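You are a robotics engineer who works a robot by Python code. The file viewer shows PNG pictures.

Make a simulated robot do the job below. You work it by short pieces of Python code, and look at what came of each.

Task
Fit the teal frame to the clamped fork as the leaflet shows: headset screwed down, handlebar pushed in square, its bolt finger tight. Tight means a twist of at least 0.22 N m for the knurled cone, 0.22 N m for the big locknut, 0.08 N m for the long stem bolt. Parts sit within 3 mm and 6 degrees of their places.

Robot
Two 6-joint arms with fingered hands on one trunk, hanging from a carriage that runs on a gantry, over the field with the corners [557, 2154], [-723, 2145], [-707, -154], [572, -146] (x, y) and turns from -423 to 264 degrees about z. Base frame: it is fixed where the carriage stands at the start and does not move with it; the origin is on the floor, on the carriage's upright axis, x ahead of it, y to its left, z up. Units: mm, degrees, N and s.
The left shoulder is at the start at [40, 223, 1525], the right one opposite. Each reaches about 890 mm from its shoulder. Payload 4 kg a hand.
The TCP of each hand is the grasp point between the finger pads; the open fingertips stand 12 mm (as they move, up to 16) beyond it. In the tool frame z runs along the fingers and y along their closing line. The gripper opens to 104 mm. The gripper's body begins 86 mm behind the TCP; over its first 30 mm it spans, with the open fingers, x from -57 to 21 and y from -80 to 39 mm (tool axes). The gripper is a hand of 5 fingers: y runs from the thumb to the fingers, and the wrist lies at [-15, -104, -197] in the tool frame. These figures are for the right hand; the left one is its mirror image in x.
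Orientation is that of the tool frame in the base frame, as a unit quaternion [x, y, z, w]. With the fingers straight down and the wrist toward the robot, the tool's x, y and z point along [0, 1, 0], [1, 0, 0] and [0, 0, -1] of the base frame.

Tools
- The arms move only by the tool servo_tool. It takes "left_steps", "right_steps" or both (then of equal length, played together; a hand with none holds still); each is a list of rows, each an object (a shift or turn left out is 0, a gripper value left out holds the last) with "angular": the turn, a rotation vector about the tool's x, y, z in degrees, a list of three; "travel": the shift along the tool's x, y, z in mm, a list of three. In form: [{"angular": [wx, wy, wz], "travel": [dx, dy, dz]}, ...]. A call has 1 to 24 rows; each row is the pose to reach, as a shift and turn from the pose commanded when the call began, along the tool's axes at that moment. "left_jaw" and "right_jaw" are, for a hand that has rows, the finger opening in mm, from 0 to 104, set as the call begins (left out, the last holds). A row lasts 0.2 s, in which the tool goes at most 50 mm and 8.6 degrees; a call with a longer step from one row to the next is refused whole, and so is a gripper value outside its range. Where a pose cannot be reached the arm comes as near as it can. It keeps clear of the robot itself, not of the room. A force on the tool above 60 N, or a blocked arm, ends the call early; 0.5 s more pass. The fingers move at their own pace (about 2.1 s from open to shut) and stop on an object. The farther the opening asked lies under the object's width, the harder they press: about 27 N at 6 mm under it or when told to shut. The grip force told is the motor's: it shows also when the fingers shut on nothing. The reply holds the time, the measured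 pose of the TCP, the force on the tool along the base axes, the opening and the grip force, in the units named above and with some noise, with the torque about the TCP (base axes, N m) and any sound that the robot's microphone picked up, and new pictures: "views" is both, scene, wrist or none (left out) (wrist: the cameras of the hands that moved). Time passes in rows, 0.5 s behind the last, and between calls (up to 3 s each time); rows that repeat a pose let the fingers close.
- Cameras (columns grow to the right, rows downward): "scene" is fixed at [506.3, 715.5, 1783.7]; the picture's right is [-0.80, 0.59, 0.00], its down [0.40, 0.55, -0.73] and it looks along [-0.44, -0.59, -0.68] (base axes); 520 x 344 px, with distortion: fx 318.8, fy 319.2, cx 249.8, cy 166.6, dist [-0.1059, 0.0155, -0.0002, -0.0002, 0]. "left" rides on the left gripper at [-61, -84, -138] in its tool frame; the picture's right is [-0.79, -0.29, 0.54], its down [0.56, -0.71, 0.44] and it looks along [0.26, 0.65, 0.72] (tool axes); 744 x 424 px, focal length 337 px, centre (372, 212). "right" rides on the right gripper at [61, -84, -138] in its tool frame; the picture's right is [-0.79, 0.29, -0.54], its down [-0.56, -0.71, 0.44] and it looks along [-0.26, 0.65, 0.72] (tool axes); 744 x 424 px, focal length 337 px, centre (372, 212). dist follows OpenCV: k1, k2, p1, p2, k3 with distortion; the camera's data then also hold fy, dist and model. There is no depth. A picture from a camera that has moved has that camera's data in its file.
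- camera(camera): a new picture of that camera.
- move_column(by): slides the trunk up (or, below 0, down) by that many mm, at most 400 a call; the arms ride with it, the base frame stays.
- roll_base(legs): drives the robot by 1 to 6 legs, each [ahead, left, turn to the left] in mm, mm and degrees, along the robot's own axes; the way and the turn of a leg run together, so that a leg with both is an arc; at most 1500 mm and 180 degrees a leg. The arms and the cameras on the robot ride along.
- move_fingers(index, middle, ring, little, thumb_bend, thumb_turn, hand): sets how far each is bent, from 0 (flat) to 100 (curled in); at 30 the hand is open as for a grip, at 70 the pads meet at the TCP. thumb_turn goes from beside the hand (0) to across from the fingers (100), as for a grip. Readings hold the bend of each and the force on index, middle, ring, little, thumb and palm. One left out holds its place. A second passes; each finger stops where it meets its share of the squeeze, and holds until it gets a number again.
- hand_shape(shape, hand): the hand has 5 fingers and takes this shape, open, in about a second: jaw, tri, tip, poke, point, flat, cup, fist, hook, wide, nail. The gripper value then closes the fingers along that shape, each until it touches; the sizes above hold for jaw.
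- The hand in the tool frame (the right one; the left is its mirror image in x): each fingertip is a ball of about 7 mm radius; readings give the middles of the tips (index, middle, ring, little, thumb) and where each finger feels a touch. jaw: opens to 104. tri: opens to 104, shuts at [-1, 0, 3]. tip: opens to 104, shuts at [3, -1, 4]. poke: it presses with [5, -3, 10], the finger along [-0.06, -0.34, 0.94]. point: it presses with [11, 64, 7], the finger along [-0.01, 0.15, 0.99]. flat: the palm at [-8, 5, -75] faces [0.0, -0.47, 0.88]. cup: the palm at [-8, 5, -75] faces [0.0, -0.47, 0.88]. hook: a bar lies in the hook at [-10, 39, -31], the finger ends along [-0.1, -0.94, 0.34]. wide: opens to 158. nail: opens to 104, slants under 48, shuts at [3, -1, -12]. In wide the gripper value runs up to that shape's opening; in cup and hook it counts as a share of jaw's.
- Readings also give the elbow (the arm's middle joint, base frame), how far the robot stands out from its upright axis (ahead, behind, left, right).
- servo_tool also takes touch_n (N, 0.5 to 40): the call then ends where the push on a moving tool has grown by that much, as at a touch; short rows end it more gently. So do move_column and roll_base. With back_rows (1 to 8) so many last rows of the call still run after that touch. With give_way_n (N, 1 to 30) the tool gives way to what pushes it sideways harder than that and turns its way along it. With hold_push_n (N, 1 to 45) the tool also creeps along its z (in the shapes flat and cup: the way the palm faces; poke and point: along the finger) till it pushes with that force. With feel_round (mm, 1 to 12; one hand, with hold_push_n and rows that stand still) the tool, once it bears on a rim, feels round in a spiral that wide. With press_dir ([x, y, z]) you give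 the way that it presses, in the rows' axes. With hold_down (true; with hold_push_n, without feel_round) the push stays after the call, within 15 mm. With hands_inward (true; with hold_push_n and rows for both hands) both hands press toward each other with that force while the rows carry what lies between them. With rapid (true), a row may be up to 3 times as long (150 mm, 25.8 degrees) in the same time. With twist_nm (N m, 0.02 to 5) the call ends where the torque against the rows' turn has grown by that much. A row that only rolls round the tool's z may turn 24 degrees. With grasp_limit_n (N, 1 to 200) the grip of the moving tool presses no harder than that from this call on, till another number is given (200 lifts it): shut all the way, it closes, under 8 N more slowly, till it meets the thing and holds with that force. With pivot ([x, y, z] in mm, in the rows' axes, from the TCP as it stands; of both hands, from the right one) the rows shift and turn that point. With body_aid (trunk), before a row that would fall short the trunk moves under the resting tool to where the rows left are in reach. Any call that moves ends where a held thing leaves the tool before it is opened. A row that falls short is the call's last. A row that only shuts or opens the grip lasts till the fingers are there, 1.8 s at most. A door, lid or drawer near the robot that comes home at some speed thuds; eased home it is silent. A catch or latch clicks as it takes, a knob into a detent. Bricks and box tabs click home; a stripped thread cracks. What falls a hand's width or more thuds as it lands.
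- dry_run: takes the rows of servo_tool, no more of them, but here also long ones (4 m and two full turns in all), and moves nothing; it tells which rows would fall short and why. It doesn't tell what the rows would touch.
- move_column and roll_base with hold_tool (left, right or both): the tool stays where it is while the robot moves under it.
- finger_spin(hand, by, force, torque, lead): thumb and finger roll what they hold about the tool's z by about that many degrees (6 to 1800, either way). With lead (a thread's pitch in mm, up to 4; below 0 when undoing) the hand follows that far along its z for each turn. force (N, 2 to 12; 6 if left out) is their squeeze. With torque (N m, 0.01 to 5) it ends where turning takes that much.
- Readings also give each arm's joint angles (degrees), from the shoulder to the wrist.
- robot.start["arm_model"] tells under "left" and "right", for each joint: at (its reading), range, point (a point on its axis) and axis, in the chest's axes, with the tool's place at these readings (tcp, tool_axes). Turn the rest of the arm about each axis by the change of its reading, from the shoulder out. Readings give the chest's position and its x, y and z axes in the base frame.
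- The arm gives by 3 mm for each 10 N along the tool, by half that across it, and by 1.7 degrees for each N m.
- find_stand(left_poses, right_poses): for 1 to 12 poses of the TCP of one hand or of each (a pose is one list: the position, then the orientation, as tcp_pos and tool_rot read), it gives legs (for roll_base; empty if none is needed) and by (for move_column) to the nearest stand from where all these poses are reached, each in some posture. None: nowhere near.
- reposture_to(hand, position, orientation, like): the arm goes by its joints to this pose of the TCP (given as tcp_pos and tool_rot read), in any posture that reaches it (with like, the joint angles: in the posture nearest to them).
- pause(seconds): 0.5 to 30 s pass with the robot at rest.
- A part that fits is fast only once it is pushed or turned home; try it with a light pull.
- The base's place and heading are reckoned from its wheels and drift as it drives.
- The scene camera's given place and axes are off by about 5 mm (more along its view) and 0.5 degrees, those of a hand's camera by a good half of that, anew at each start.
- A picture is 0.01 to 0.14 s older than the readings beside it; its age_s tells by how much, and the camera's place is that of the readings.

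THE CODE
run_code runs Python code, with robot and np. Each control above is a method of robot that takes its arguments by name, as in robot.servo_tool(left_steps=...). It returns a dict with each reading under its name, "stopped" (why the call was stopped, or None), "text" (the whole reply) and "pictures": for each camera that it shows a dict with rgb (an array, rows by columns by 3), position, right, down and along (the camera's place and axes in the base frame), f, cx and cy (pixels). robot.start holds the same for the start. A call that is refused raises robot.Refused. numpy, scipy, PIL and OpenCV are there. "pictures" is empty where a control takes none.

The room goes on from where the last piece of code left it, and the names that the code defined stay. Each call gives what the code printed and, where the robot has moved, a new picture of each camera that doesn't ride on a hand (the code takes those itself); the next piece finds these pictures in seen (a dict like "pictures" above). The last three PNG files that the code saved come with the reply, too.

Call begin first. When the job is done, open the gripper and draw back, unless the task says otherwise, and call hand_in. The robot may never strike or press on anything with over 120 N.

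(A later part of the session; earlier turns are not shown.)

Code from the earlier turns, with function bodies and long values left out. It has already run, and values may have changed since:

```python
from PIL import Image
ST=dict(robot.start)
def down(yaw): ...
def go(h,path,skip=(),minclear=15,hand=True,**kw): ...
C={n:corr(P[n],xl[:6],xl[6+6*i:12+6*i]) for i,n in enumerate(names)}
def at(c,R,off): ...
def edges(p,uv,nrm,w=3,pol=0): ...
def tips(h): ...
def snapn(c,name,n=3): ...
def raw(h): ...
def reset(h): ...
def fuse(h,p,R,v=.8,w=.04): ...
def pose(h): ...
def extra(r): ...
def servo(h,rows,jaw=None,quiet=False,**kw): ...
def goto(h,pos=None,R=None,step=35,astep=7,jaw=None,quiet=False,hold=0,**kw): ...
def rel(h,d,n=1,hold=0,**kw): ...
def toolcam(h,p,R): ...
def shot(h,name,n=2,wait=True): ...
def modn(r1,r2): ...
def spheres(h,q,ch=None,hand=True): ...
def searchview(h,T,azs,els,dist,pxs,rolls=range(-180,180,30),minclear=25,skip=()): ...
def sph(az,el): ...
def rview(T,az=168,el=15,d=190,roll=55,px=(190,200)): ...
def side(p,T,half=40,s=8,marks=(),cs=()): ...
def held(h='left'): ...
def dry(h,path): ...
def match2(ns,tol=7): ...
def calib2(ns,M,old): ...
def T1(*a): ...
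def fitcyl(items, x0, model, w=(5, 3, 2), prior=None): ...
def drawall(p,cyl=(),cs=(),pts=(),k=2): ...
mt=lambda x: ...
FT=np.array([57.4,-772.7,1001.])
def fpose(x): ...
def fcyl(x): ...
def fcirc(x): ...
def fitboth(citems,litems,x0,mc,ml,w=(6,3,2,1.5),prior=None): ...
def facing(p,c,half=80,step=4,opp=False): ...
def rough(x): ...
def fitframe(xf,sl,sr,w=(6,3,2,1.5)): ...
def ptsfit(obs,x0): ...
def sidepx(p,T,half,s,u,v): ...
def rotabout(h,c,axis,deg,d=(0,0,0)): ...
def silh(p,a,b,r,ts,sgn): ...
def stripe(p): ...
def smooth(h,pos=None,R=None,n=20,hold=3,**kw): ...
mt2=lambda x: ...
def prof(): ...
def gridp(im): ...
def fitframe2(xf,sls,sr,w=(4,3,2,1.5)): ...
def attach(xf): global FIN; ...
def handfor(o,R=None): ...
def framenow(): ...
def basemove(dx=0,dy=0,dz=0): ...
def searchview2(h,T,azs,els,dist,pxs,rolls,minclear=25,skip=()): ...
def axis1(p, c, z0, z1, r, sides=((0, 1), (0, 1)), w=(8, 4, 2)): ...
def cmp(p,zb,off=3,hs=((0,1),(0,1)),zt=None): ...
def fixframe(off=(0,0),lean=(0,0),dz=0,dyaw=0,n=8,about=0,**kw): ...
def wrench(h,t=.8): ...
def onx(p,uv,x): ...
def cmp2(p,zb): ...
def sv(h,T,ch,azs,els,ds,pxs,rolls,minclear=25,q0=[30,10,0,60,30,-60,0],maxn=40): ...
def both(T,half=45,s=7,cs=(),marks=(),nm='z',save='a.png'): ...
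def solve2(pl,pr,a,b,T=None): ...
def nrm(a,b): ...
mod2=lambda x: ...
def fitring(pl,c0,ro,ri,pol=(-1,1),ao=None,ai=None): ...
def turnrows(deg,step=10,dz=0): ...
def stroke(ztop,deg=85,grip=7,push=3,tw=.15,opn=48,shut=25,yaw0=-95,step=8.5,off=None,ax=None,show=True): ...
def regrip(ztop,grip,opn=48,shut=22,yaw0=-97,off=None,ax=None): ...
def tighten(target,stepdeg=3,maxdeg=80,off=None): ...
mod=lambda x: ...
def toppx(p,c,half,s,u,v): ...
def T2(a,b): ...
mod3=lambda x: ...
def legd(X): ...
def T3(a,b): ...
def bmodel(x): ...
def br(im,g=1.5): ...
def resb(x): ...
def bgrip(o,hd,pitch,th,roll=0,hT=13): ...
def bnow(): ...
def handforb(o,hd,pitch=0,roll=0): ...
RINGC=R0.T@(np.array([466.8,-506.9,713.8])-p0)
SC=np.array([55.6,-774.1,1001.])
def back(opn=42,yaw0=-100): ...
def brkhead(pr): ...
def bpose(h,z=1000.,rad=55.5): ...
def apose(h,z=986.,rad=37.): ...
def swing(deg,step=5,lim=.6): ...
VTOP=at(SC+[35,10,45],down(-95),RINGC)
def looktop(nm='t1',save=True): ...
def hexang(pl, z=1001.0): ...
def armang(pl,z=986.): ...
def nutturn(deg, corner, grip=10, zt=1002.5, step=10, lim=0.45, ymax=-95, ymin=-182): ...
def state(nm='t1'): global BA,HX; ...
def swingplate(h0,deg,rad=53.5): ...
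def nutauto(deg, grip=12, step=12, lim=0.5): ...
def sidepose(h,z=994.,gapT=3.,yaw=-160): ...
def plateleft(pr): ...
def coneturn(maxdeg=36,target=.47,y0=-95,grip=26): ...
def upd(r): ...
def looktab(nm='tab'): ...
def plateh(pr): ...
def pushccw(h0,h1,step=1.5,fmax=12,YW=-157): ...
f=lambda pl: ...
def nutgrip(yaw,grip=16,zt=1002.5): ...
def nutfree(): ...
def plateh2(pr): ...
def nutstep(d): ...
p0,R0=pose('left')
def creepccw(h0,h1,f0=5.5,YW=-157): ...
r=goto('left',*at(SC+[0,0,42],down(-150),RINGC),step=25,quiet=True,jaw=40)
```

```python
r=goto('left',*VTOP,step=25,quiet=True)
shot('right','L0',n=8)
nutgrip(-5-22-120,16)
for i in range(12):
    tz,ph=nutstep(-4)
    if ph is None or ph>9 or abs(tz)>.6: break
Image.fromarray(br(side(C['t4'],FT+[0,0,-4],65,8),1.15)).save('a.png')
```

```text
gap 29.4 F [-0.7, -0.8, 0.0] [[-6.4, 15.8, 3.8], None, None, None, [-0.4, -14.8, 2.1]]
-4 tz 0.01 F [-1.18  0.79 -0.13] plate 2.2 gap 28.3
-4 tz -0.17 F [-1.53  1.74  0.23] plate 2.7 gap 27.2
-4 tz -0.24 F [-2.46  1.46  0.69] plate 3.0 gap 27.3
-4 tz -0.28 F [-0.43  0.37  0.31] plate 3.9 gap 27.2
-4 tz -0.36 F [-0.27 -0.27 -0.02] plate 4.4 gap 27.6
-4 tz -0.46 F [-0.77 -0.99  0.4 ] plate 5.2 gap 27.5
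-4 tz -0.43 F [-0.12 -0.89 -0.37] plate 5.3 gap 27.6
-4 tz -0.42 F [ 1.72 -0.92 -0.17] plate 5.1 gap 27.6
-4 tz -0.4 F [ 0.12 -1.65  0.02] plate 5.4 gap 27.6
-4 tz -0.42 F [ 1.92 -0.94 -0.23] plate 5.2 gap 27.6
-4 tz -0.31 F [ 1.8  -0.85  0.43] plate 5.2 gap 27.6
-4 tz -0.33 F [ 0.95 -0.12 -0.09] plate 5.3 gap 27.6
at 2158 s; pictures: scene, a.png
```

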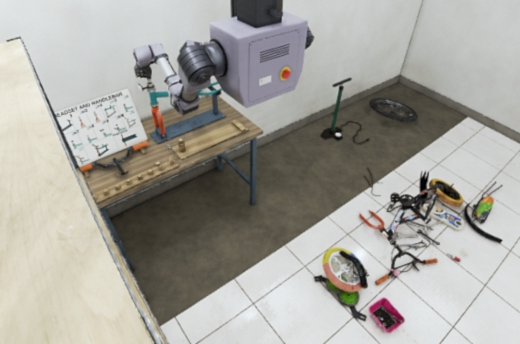

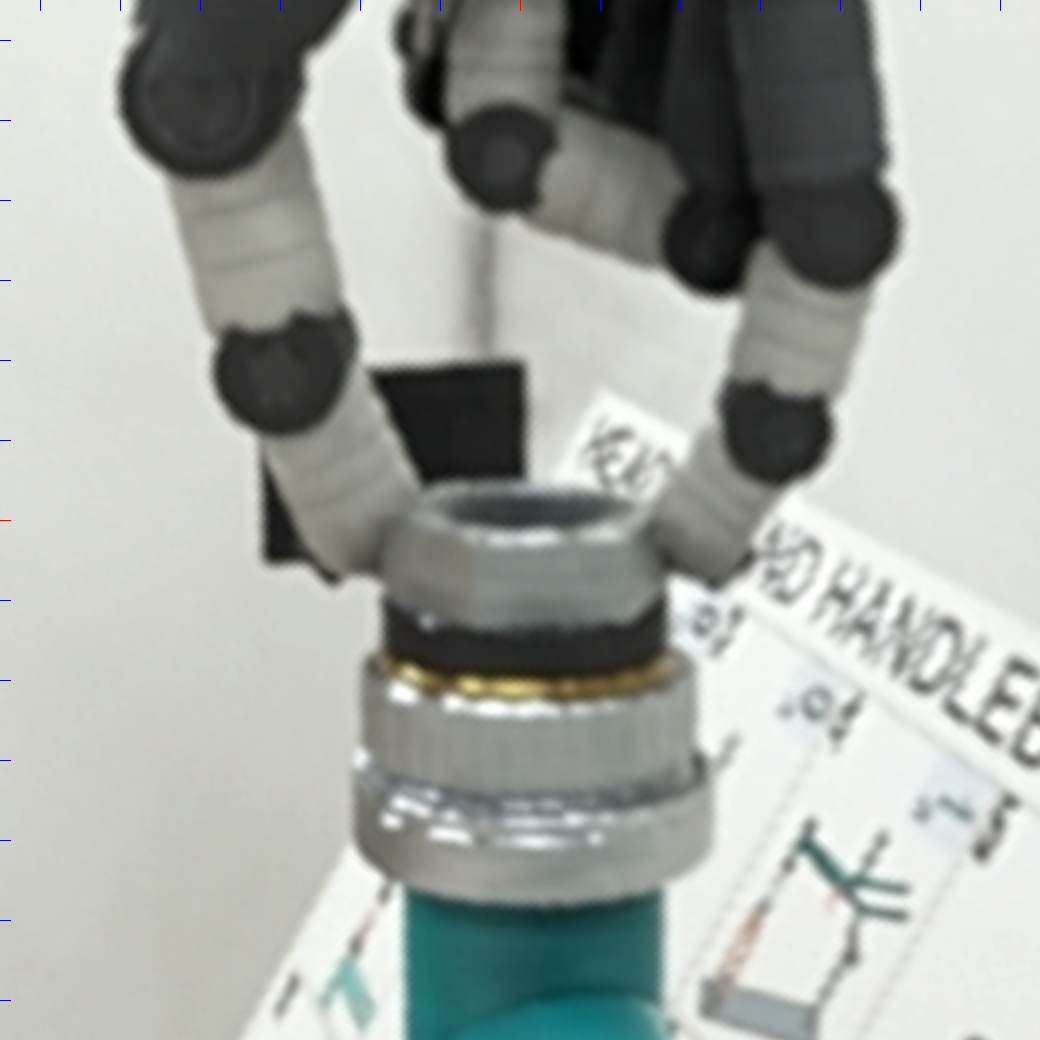

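```python
r=servo('left',turnrows(8,4),pivot=(RINGC+[0,0,5.]).tolist(),quiet=True)
nutfree();state();print(plateh(C['t1r']))
LOG=[]
def nutrun(deg,grip=14,step=5,lim=.5,stopph=(-3,7)):
    c=HX[2];ys=[y for y in (c-22+60*k for k in range(-6,3)) if -182<=y<=-92]
    y0=max(ys) if deg>0 else min(ys);room=(y0+175) if deg>0 else (-92-y0)
    d=np.sign(deg)*min(abs(deg),room);nutgrip(y0,grip);out=[]
    n=int(np.ceil(abs(d)/step))
    for i in range(n):
        r=servo('left',turnrows(d/n,8),pivot=(RINGC+[0,0,5.]).tolist(),quiet=True)
        F,T=wrench('left',.5);p0,R0=pose('left');tz=T[2]+np.cross((p0-SC)/1000,F)[2]
        pr=shot('right','t4',n=1,wait=False)
        try: ph=plateh2(pr)
        except Exception: ph=99
        out.append((round(float(tz),2),float(ph)))
        if abs(tz)>lim or ST['left_finger_gap']<23.5 or (ph<90 and not stopph[0]<ph<stopph[1] and abs(ph)<15): break
    print('hand',round(d/n*len(out)),out,'gap',ST['left_finger_gap'])
    r=servo('left',turnrows(-np.sign(d)*min(8,abs(tz)*30+.1),4),pivot=(RINGC+[0,0,5.]).tolist(),quiet=True)
    nutfree();state();mv=(c-HX[2]+10)%60-10 if deg>0 else -((HX[2]-c+10)%60-10)
    print('nut moved',round(mv),'plate',plateh(C['t1r']));LOG.append((mv,out))
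nutrun(-60)
```

```text
hex [  56.33 -773.96   22.79] arm [np.float64(5.5), np.float64(5.5), np.float64(5.5)]
4.8
gap 26.4 F [0.0, 0.4, 0.0] [[-7.3, 14.9, 4.2], None, None, None, [0.2, -16.9, 3.6]]
hand -60 [(-0.07, 4.5), (-0.16, 5.2), (-0.29, 5.4), (-0.32, 5.8), (-0.32, 5.9), (-0.27, 6.0), (-0.22, 6.0), (-0.17, 6.1), (-0.27, 6.0), (-0.22, 6.2), (-0.19, 6.0), (-0.16, 6.2)] gap 27.0
hex [  56.03 -774.08   10.03] arm [np.float64(6.5), np.float64(6.5), np.float64(6.5)]
nut moved -47 plate 5.5
at 2188 s; pictures: scene, a.png
```

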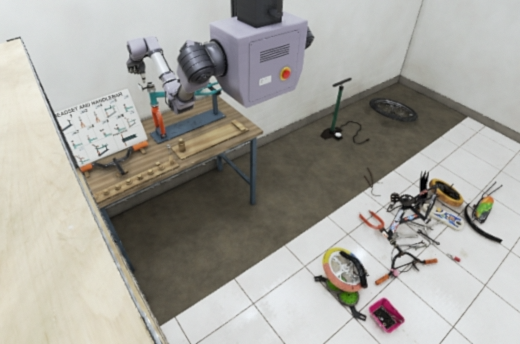

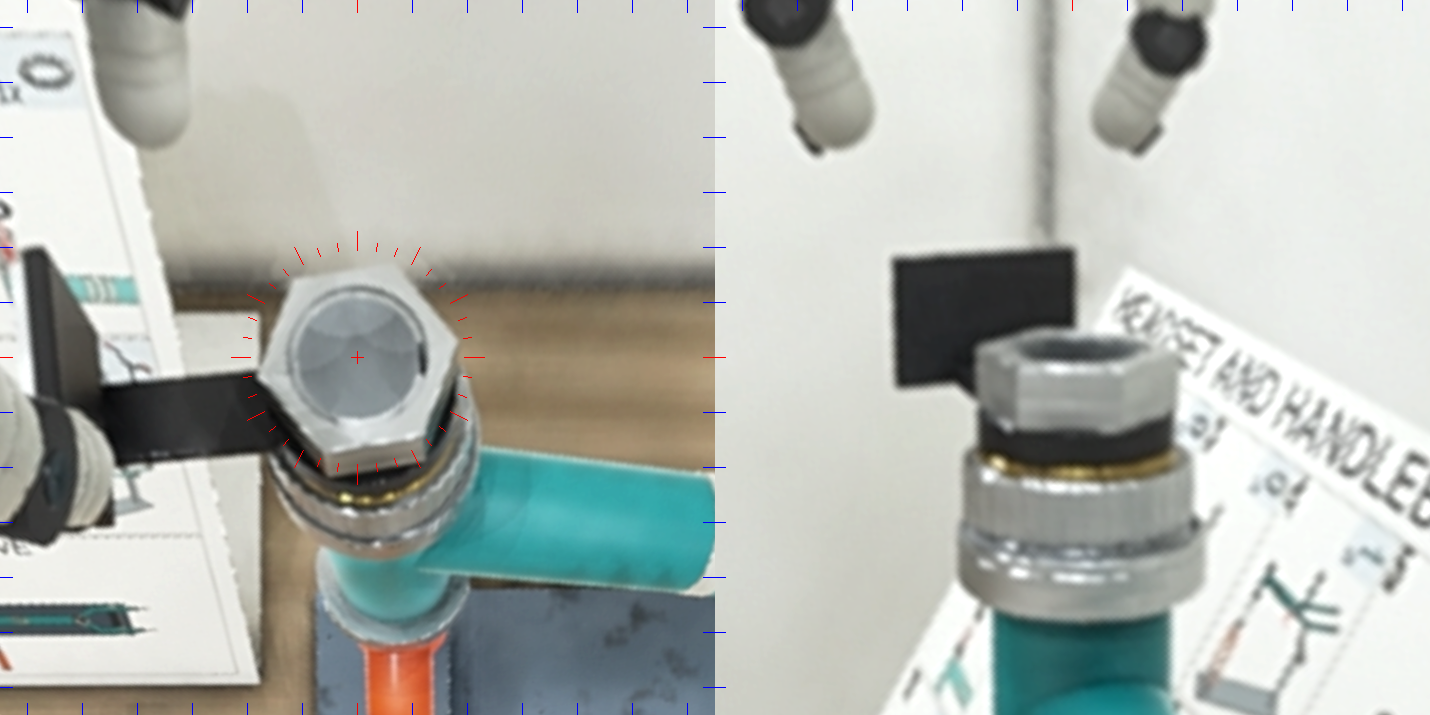

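```python
nutrun(-60,grip=12)
```

```text
gap 26.1 F [-0.1, 0.1, 0.5] [[-6.9, 15.2, 3.6], None, None, None, [0.0, -15.7, 3.0]]
hand -40 [(-0.03, 5.1), (-0.18, 5.7), (-0.15, 6.0), (-0.14, 6.3), (-0.15, 6.2), (-0.12, 6.1), (-0.09, 6.1), (-0.12, 6.2)] gap 26.4
hex [  56.81 -774.43   41.91] arm [np.float64(5.5), np.float64(5.5), np.float64(5.5)]
nut moved -32 plate 5.6
at 2207 s; pictures: scene, a.png
```

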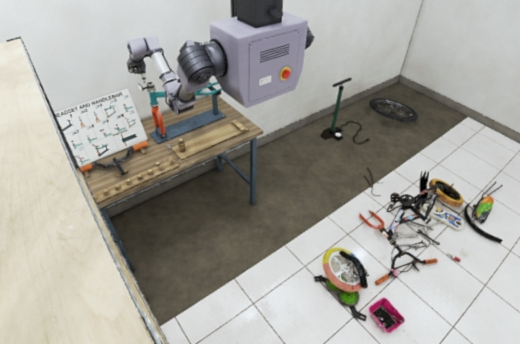

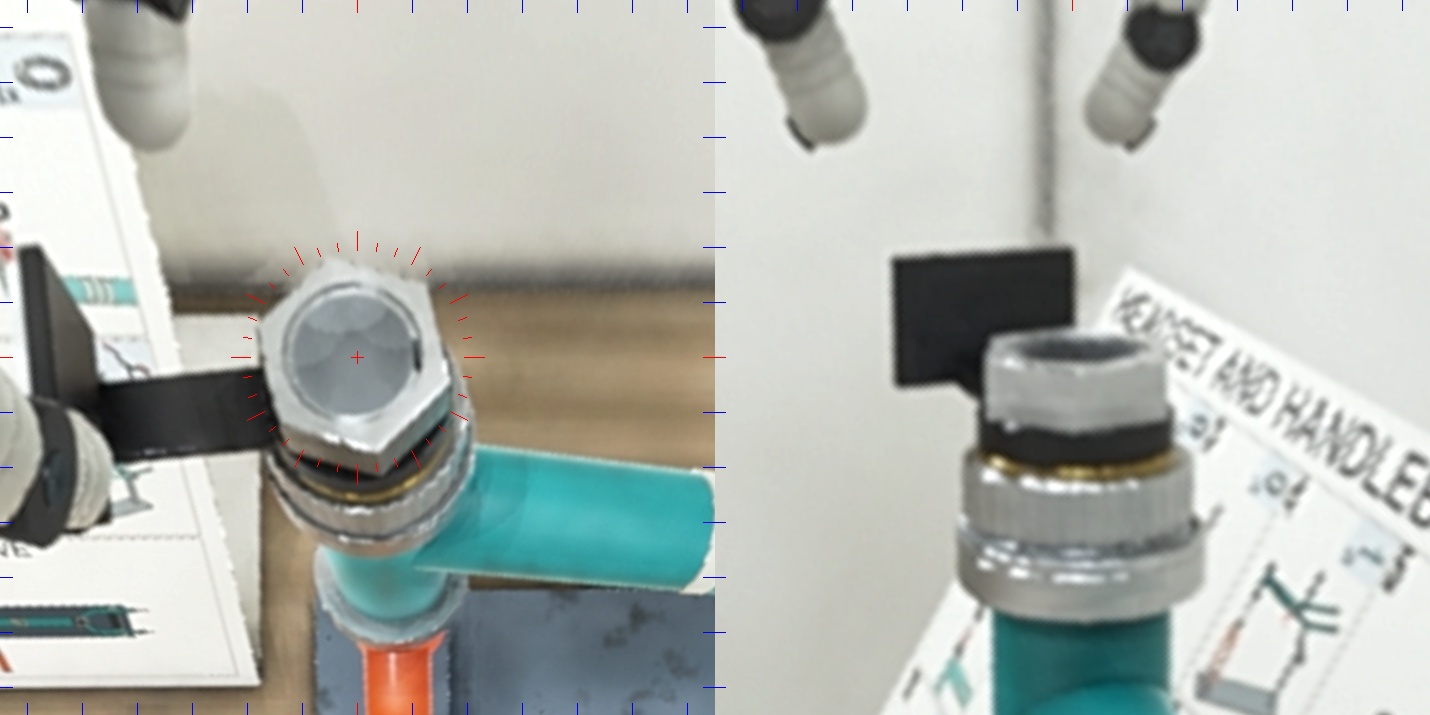

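```python
nutrun(-60,grip=10)
c=HX[2];y0=[y for y in (c-22+60*k for k in range(-6,3)) if -160<=y<=-95][0]
nutgrip(y0,10)
shot('right','L1',n=6)
for i in range(4):
    r=rel('left',[0,0,1.2],n=1,hold=1,quiet=True);F,T=wrench('left',.5);print(F,pose('left')[0].round(1))
    if abs(F[2])>3.5: break
shot('right','L2',n=6)
Image.fromarray(np.hstack([br(side(C[k],FT+[0,0,-12],30,12),1.2) for k in ('L1','L2')])).save('b.png')
r=rel('left',[0,0,-1.2*(i+1)],n=2,hold=1,quiet=True,touch_n=5)
nutfree()
```

```text
gap 26.4 F [-1.6, -1.3, 0.4] [[-7.6, 16.1, 4.3], None, None, None, [-0.3, -14.6, 3.5]]
hand -60 [(-0.09, 5.5), (-0.12, 6.1), (-0.06, 5.8), (-0.05, 6.2), (-0.09, 6.0), (-0.05, 6.3), (-0.05, 6.0), (-0.04, 5.7), (-0.06, 5.8), (-0.04, 5.5), (-0.02, 5.6), (-0.03, 5.5)] gap 25.9
hex [  55.98 -773.36   39.85] arm [np.float64(7.5), np.float64(7.0), np.float64(7.0)]
nut moved 2 plate 5.3
gap 27.3 F [-0.8, -1.1, 0.8] [[-6.7, 14.4, 3.7], None, None, None, [-0.4, -15.8, 2.6]]
[-2.23 -1.43 -0.23] [  59.8 -775.6 1001.4]
[-0.74 -1.12 -2.46] [  59.8 -775.6 1002.6]
[-0.18 -1.96 -4.36] [  59.8 -775.6 1003.8]
at 2244 s; pictures: scene, a.png, b.png
```

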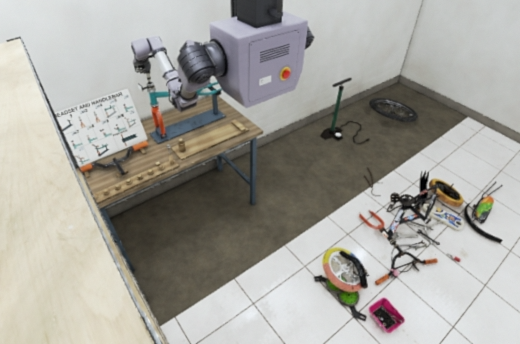

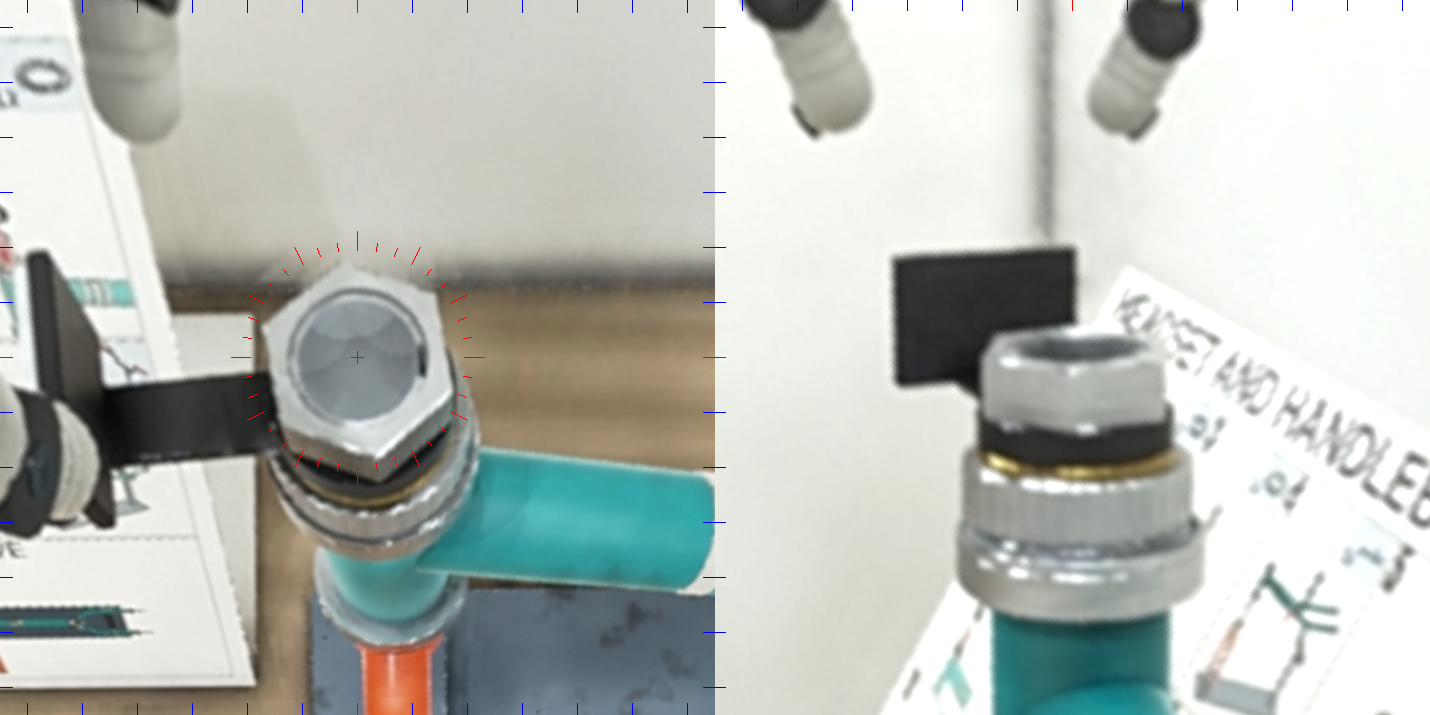

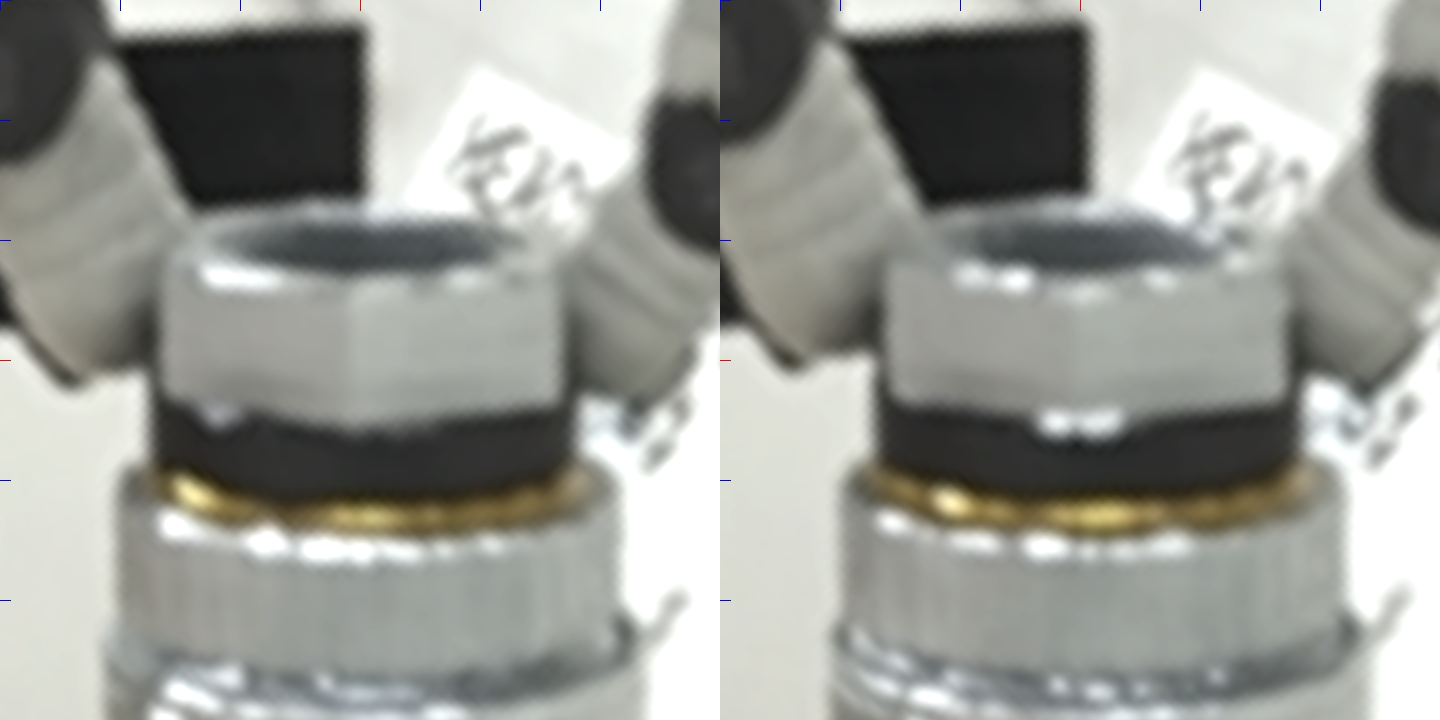

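```python
h0=5.3;rad=53.5
r=goto('left',*bpose(h0,1035,rad),jaw=54,step=25,quiet=True)
r=goto('left',*bpose(h0,1000,rad),step=6,touch_n=2,hold=1,quiet=True)
if not r['stopped']:
    r=rel('left',[0,0,0],n=1,hold=3,jaw=43,quiet=True)
    print(wrench('left',.5),plateh2(shot('right','t4',n=2,wait=False)))
    for k in range(5):
        r=goto('left',*bpose(h0-1.3*(k+1),1000,rad),step=2,hold=1,quiet=True)
        F,T=wrench('left',.5);ph=plateh2(shot('right','t4',n=2,wait=False));print(F,ph,ST['left_finger forces'])
        if np.linalg.norm(F)>3 or ph<3.6: break
    Image.fromarray(br(side(C['t4'],FT+[0,0,-4],65,8),1.15)).save('b.png')
    r=rel('left',[0,0,0],n=1,hold=2,jaw=56,quiet=True)
r=rel('left',[0,0,35],n=4,quiet=True);r=rel('left',[0,0,0],n=1,hold=1,jaw=40,quiet=True)
state();print(plateh(C['t1r']))
```

```text
(array([ 0.06, -0.12, -0.11]), array([0.01, 0.01, 0.03])) 5.4
[ 0.15  0.35 -0.15] 5.3 [0.1, 0.0, 0.0, 0.0, 0.0, 0.0]
[-0.07  0.41 -0.07] 4.8 [0.0, 0.0, 0.0, 0.1, 0.5, 0.0]
[-0.11  0.19 -0.14] 2.6 [0.1, 0.1, 0.1, 0.0, 0.6, 0.0]
hex [  56.44 -773.59   39.03] arm [np.float64(4.5), np.float64(4.0), np.float64(4.0)]
2.8
at 2257 s; pictures: scene, b.png, a.png
```

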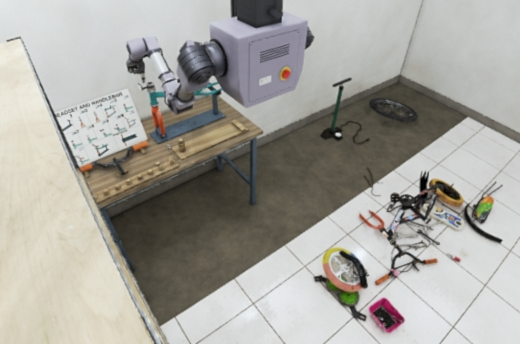

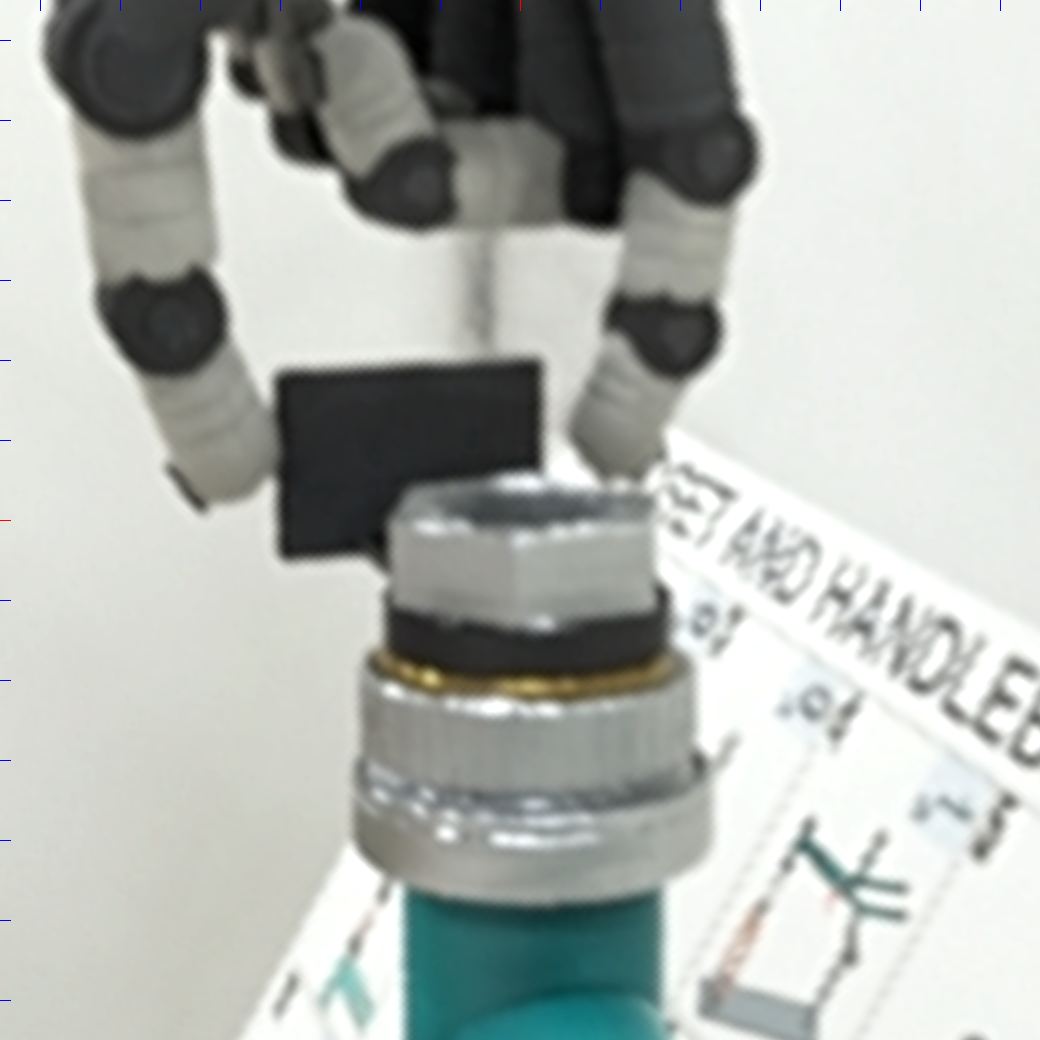

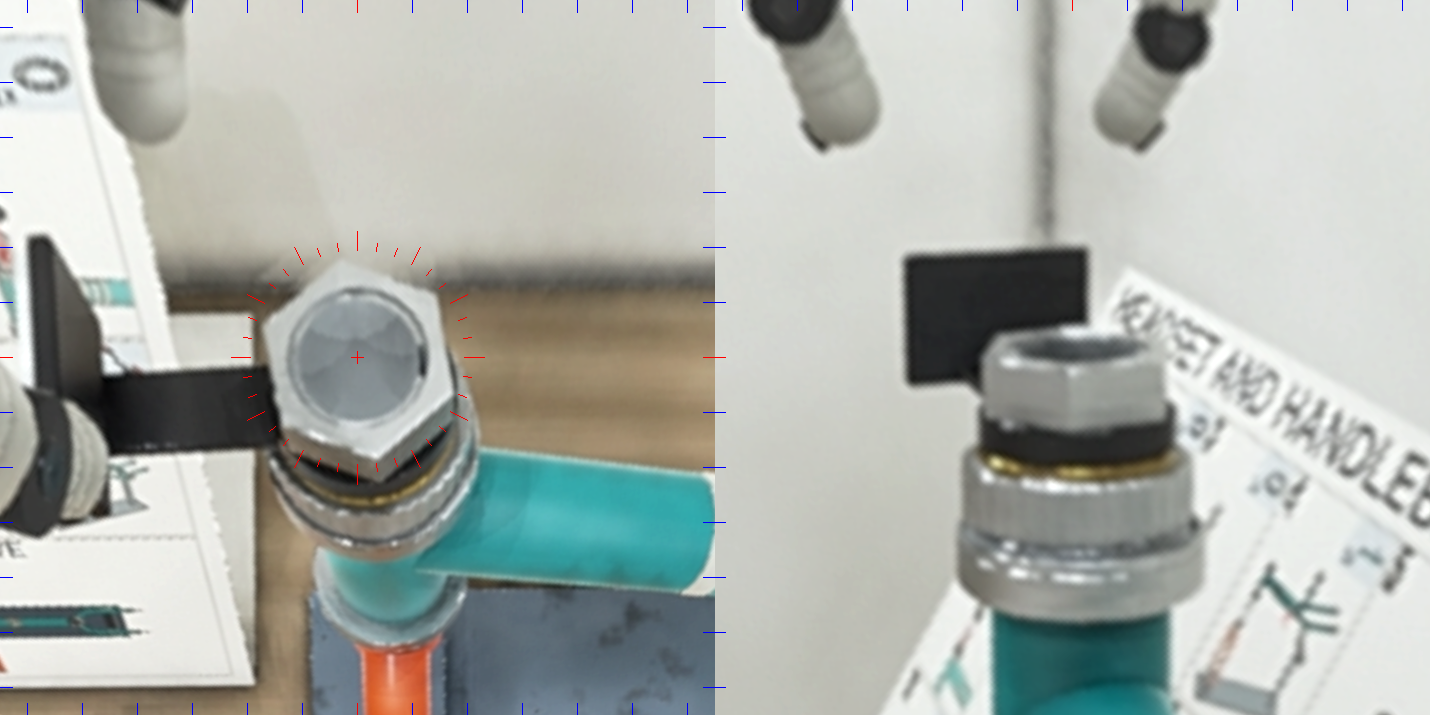

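```python
def nudge(h0,h1,sgn,fmax=2.5):
    rad=53.5
    r=goto('left',*bpose(h0,1035,rad),jaw=54,step=25,quiet=True)
    r=goto('left',*bpose(h0,1000,rad),step=6,touch_n=2,hold=1,quiet=True)
    if not r['stopped']:
        r=rel('left',[0,0,0],n=1,hold=3,jaw=43,quiet=True)
        for k in range(14):
            r=goto('left',*bpose(h0+sgn*1.1*(k+1),1000,rad),step=2,hold=1,quiet=True)
            F,T=wrench('left',.5);ph=plateh2(shot('right','t4',n=2,wait=False));print(F,ph,end='; ')
            if np.linalg.norm(F)>fmax or sgn*(ph-h1)>=0: break
        r=rel('left',[0,0,0],n=1,hold=2,jaw=56,quiet=True)
    r=rel('left',[0,0,35],n=4,quiet=True);r=rel('left',[0,0,0],n=1,hold=1,jaw=40,quiet=True)
    print();state();print(plateh(C['t1r']))
nudge(2.8,4.8,1)
nutrun(70,grip=10,step=10,stopph=(-1.5,7.5))
```

```text
[ 0.01  0.01 -0.3 ] 2.6; [ 0.38  0.12 -0.04] 2.8; [-0.21 -0.23  0.03] 3.1; [-0.08 -0.03  0.08] 3.7; [ 0.34 -0.09  0.27] 4.0; [-0.09 -0.41  0.35] 5.0; 
hex [  56.12 -773.05   42.44] arm [np.float64(7.0), np.float64(6.5), np.float64(6.5)]
4.8
gap 27.5 F [-0.4, -0.3, -0.2] [[-6.0, 15.2, 4.1], None, None, None, [-1.2, -16.8, 3.2]]
hand 70 [(0.04, 4.3), (0.05, 4.5), (0.04, 4.3), (0.07, 4.2), (0.1, 3.9), (0.13, 3.5), (0.13, 3.3)] gap 26.4
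hex [  56.06 -774.81   34.3 ] arm [np.float64(3.5), np.float64(3.5), np.float64(3.5)]
nut moved 8 plate 3.7
at 2295 s; pictures: scene, a.png
```

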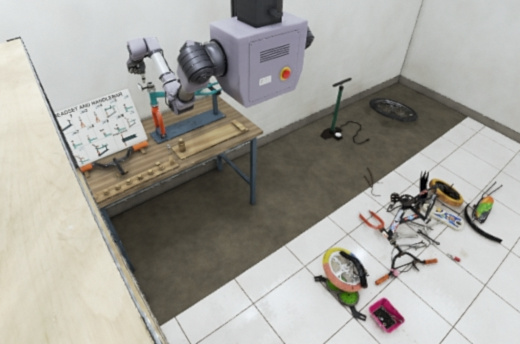

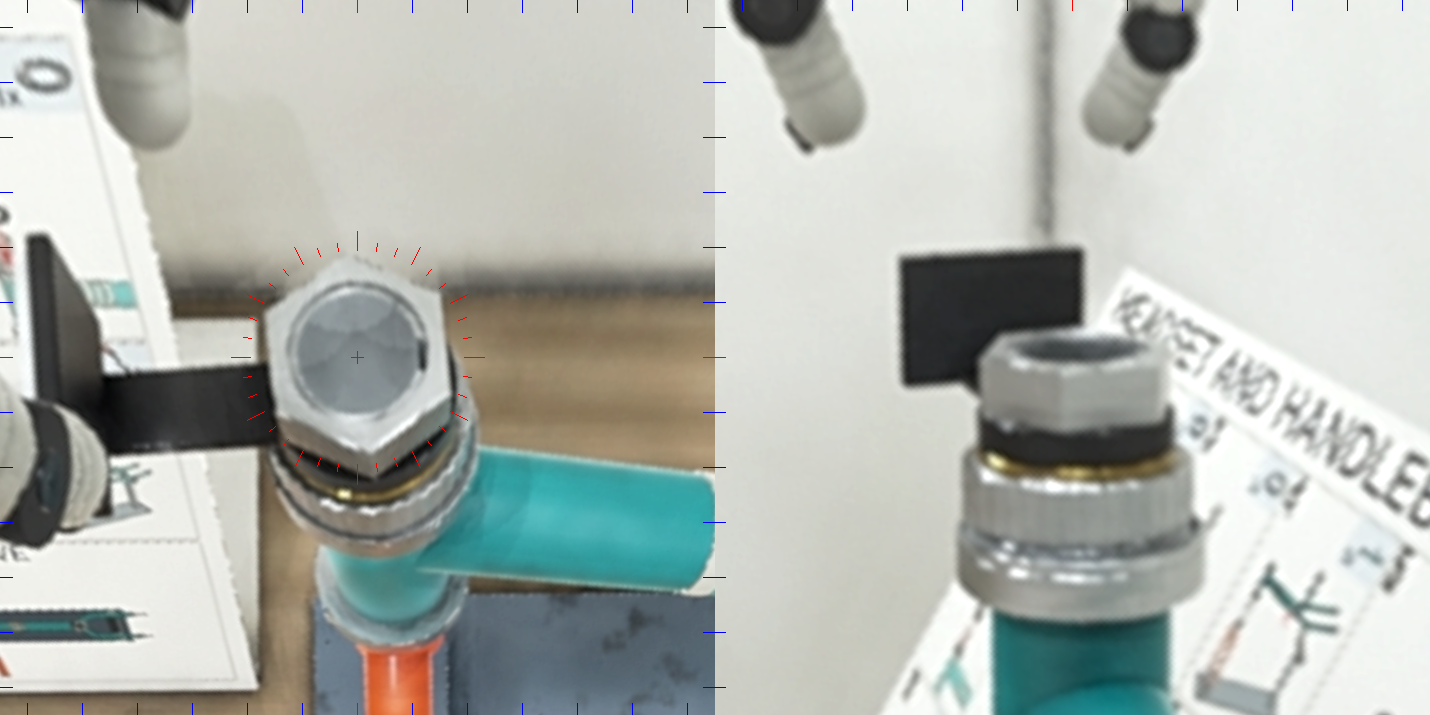

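```python
nutrun(66,grip=14,step=11,lim=.4,stopph=(-1.,7.5))
```

```text
gap 28.3 F [0.3, 0.4, -0.8] [[-7.4, 15.0, 3.7], None, None, None, [0.3, -17.9, 2.9]]
hand 66 [(0.15, 3.2), (0.18, 2.8), (0.2, 2.3), (0.21, 1.6), (0.25, 0.8), (0.28, -0.1)] gap 27.6
hex [  56.61 -773.07   41.71] arm [np.float64(2.5), np.float64(2.0), np.float64(2.5)]
nut moved -7 plate 0.4
at 2313 s; pictures: scene, a.png
```

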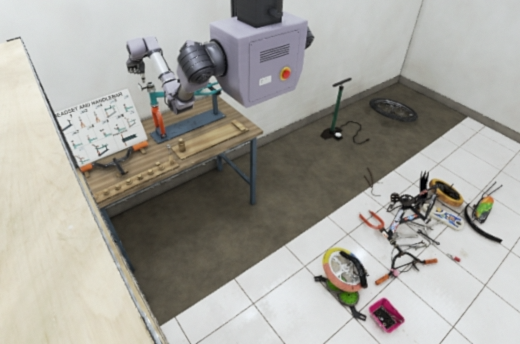

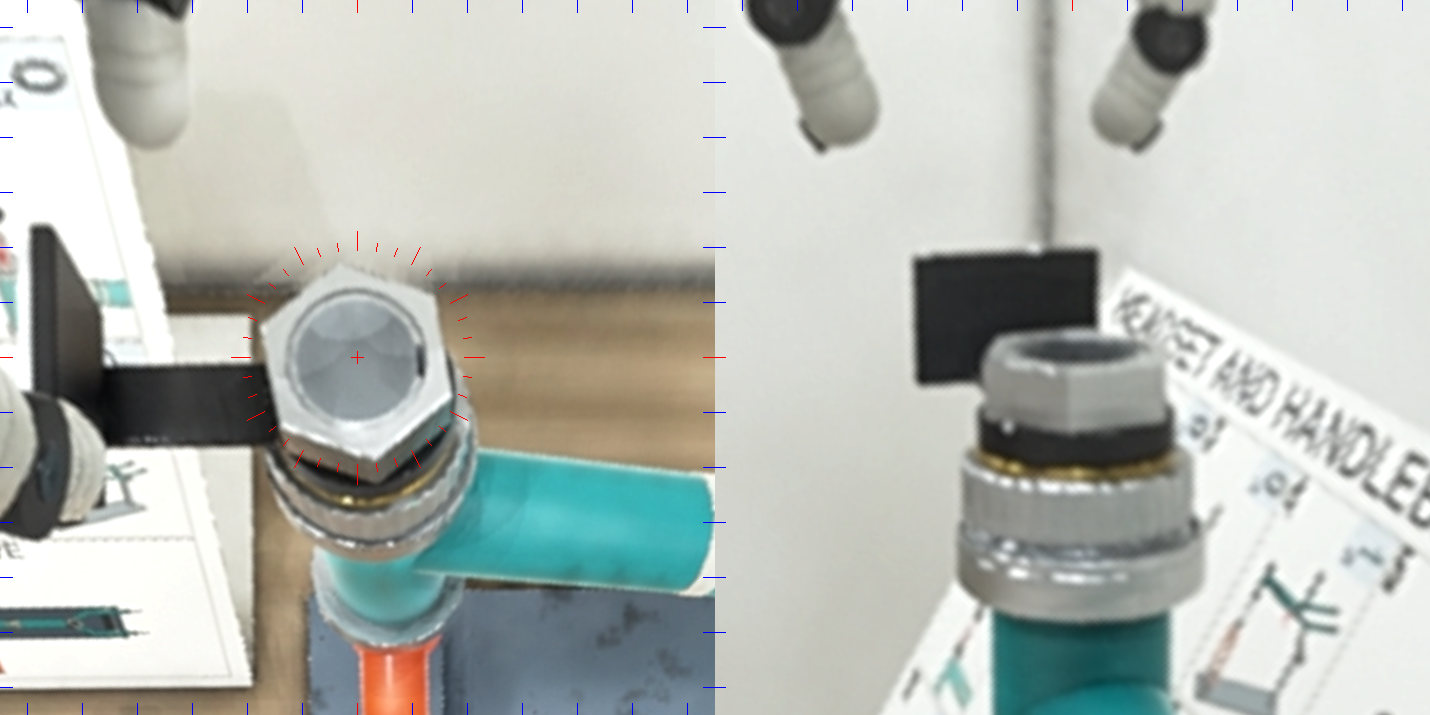

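```python
import io,contextlib
buf=io.StringIO()
with contextlib.redirect_stdout(buf): creepccw(0.4,4.0,f0=5.0)
print('\n'.join(buf.getvalue().splitlines()[3::3]))
state();print(plateh(C['t1r']))
```

```text
0.6 F [ 0.11 -0.08  0.1 ] plate 0.4
4.2 F [-0.14 -0.69 -0.14] plate 2.0
7.8 F [ 0.07 -4.11 -0.08] plate 3.6
9.0 F [-1.04 -4.98 -0.84] plate 4.6
hex [  56.28 -773.13   43.74] arm [np.float64(5.5), np.float64(5.5), np.float64(5.5)]
3.7
at 2340 s; pictures: scene, a.png
```

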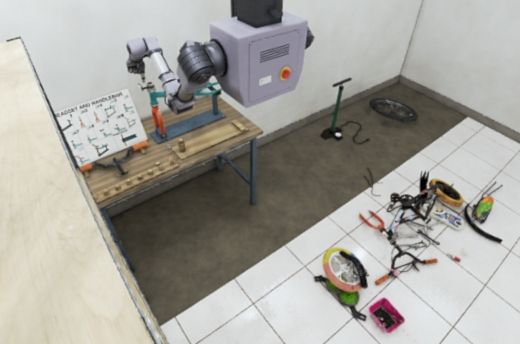

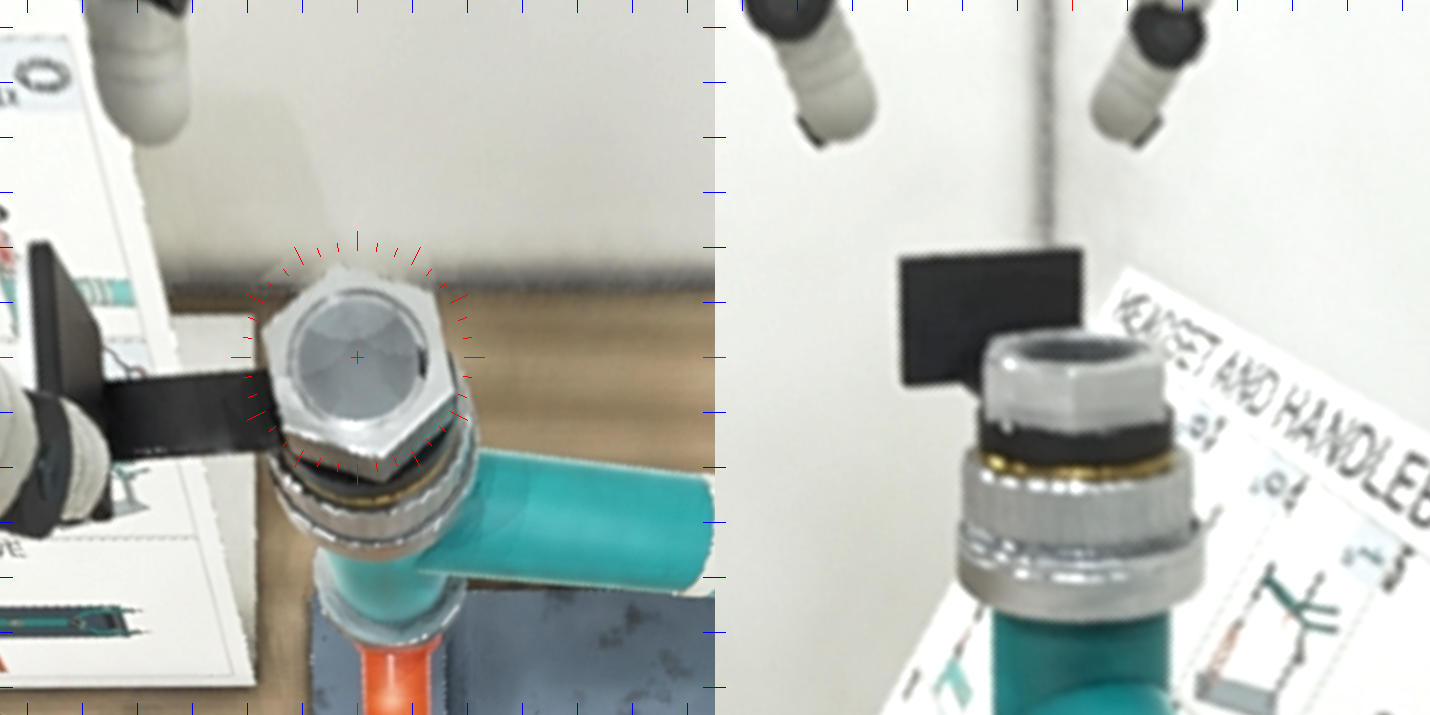

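```python
print('\n'.join(buf.getvalue().splitlines()[3:]))
```

```text
0.6 F [ 0.11 -0.08  0.1 ] plate 0.4
1.8 F [-0.05 -0.24 -0.25] plate 0.3
3.0 F [ 0.22  0.06 -0.18] plate 1.8
4.2 F [-0.14 -0.69 -0.14] plate 2.0
5.4 F [-0.02 -1.47 -0.27] plate 2.2
6.6 F [-0.33 -3.95 -0.93] plate 3.1
7.8 F [ 0.07 -4.11 -0.08] plate 3.6
9.0 F [-1.03 -5.19 -0.15] plate 4.4
9.0 F [-1.28 -5.66 -0.69] plate 4.4
9.0 F [-1.04 -4.98 -0.84] plate 4.6
9.0 F [-0.68 -4.72 -0.45] plate 4.6
10.2 F [-0.35 -6.71 -0.7 ] plate 5.5
at 2340 s; pictures: none, as the robot has not moved
```

```python
for i,k in enumerate(['lg0','lg1','lg2']):
    im=C[k]['rgb'];print(k,im.shape,np.round(C[k]['position']))
    Image.fromarray(im).resize((1488,848),Image.LANCZOS).save('abc'[i]+'.png')
```

```text
lg0 (424, 744, 3) [ 330. -669.  970.]
lg1 (424, 744, 3) [ 346. -644.  902.]
lg2 (424, 744, 3) [ 218. -599.  846.]
at 2340 s; pictures: a.png, b.png, c.png
```

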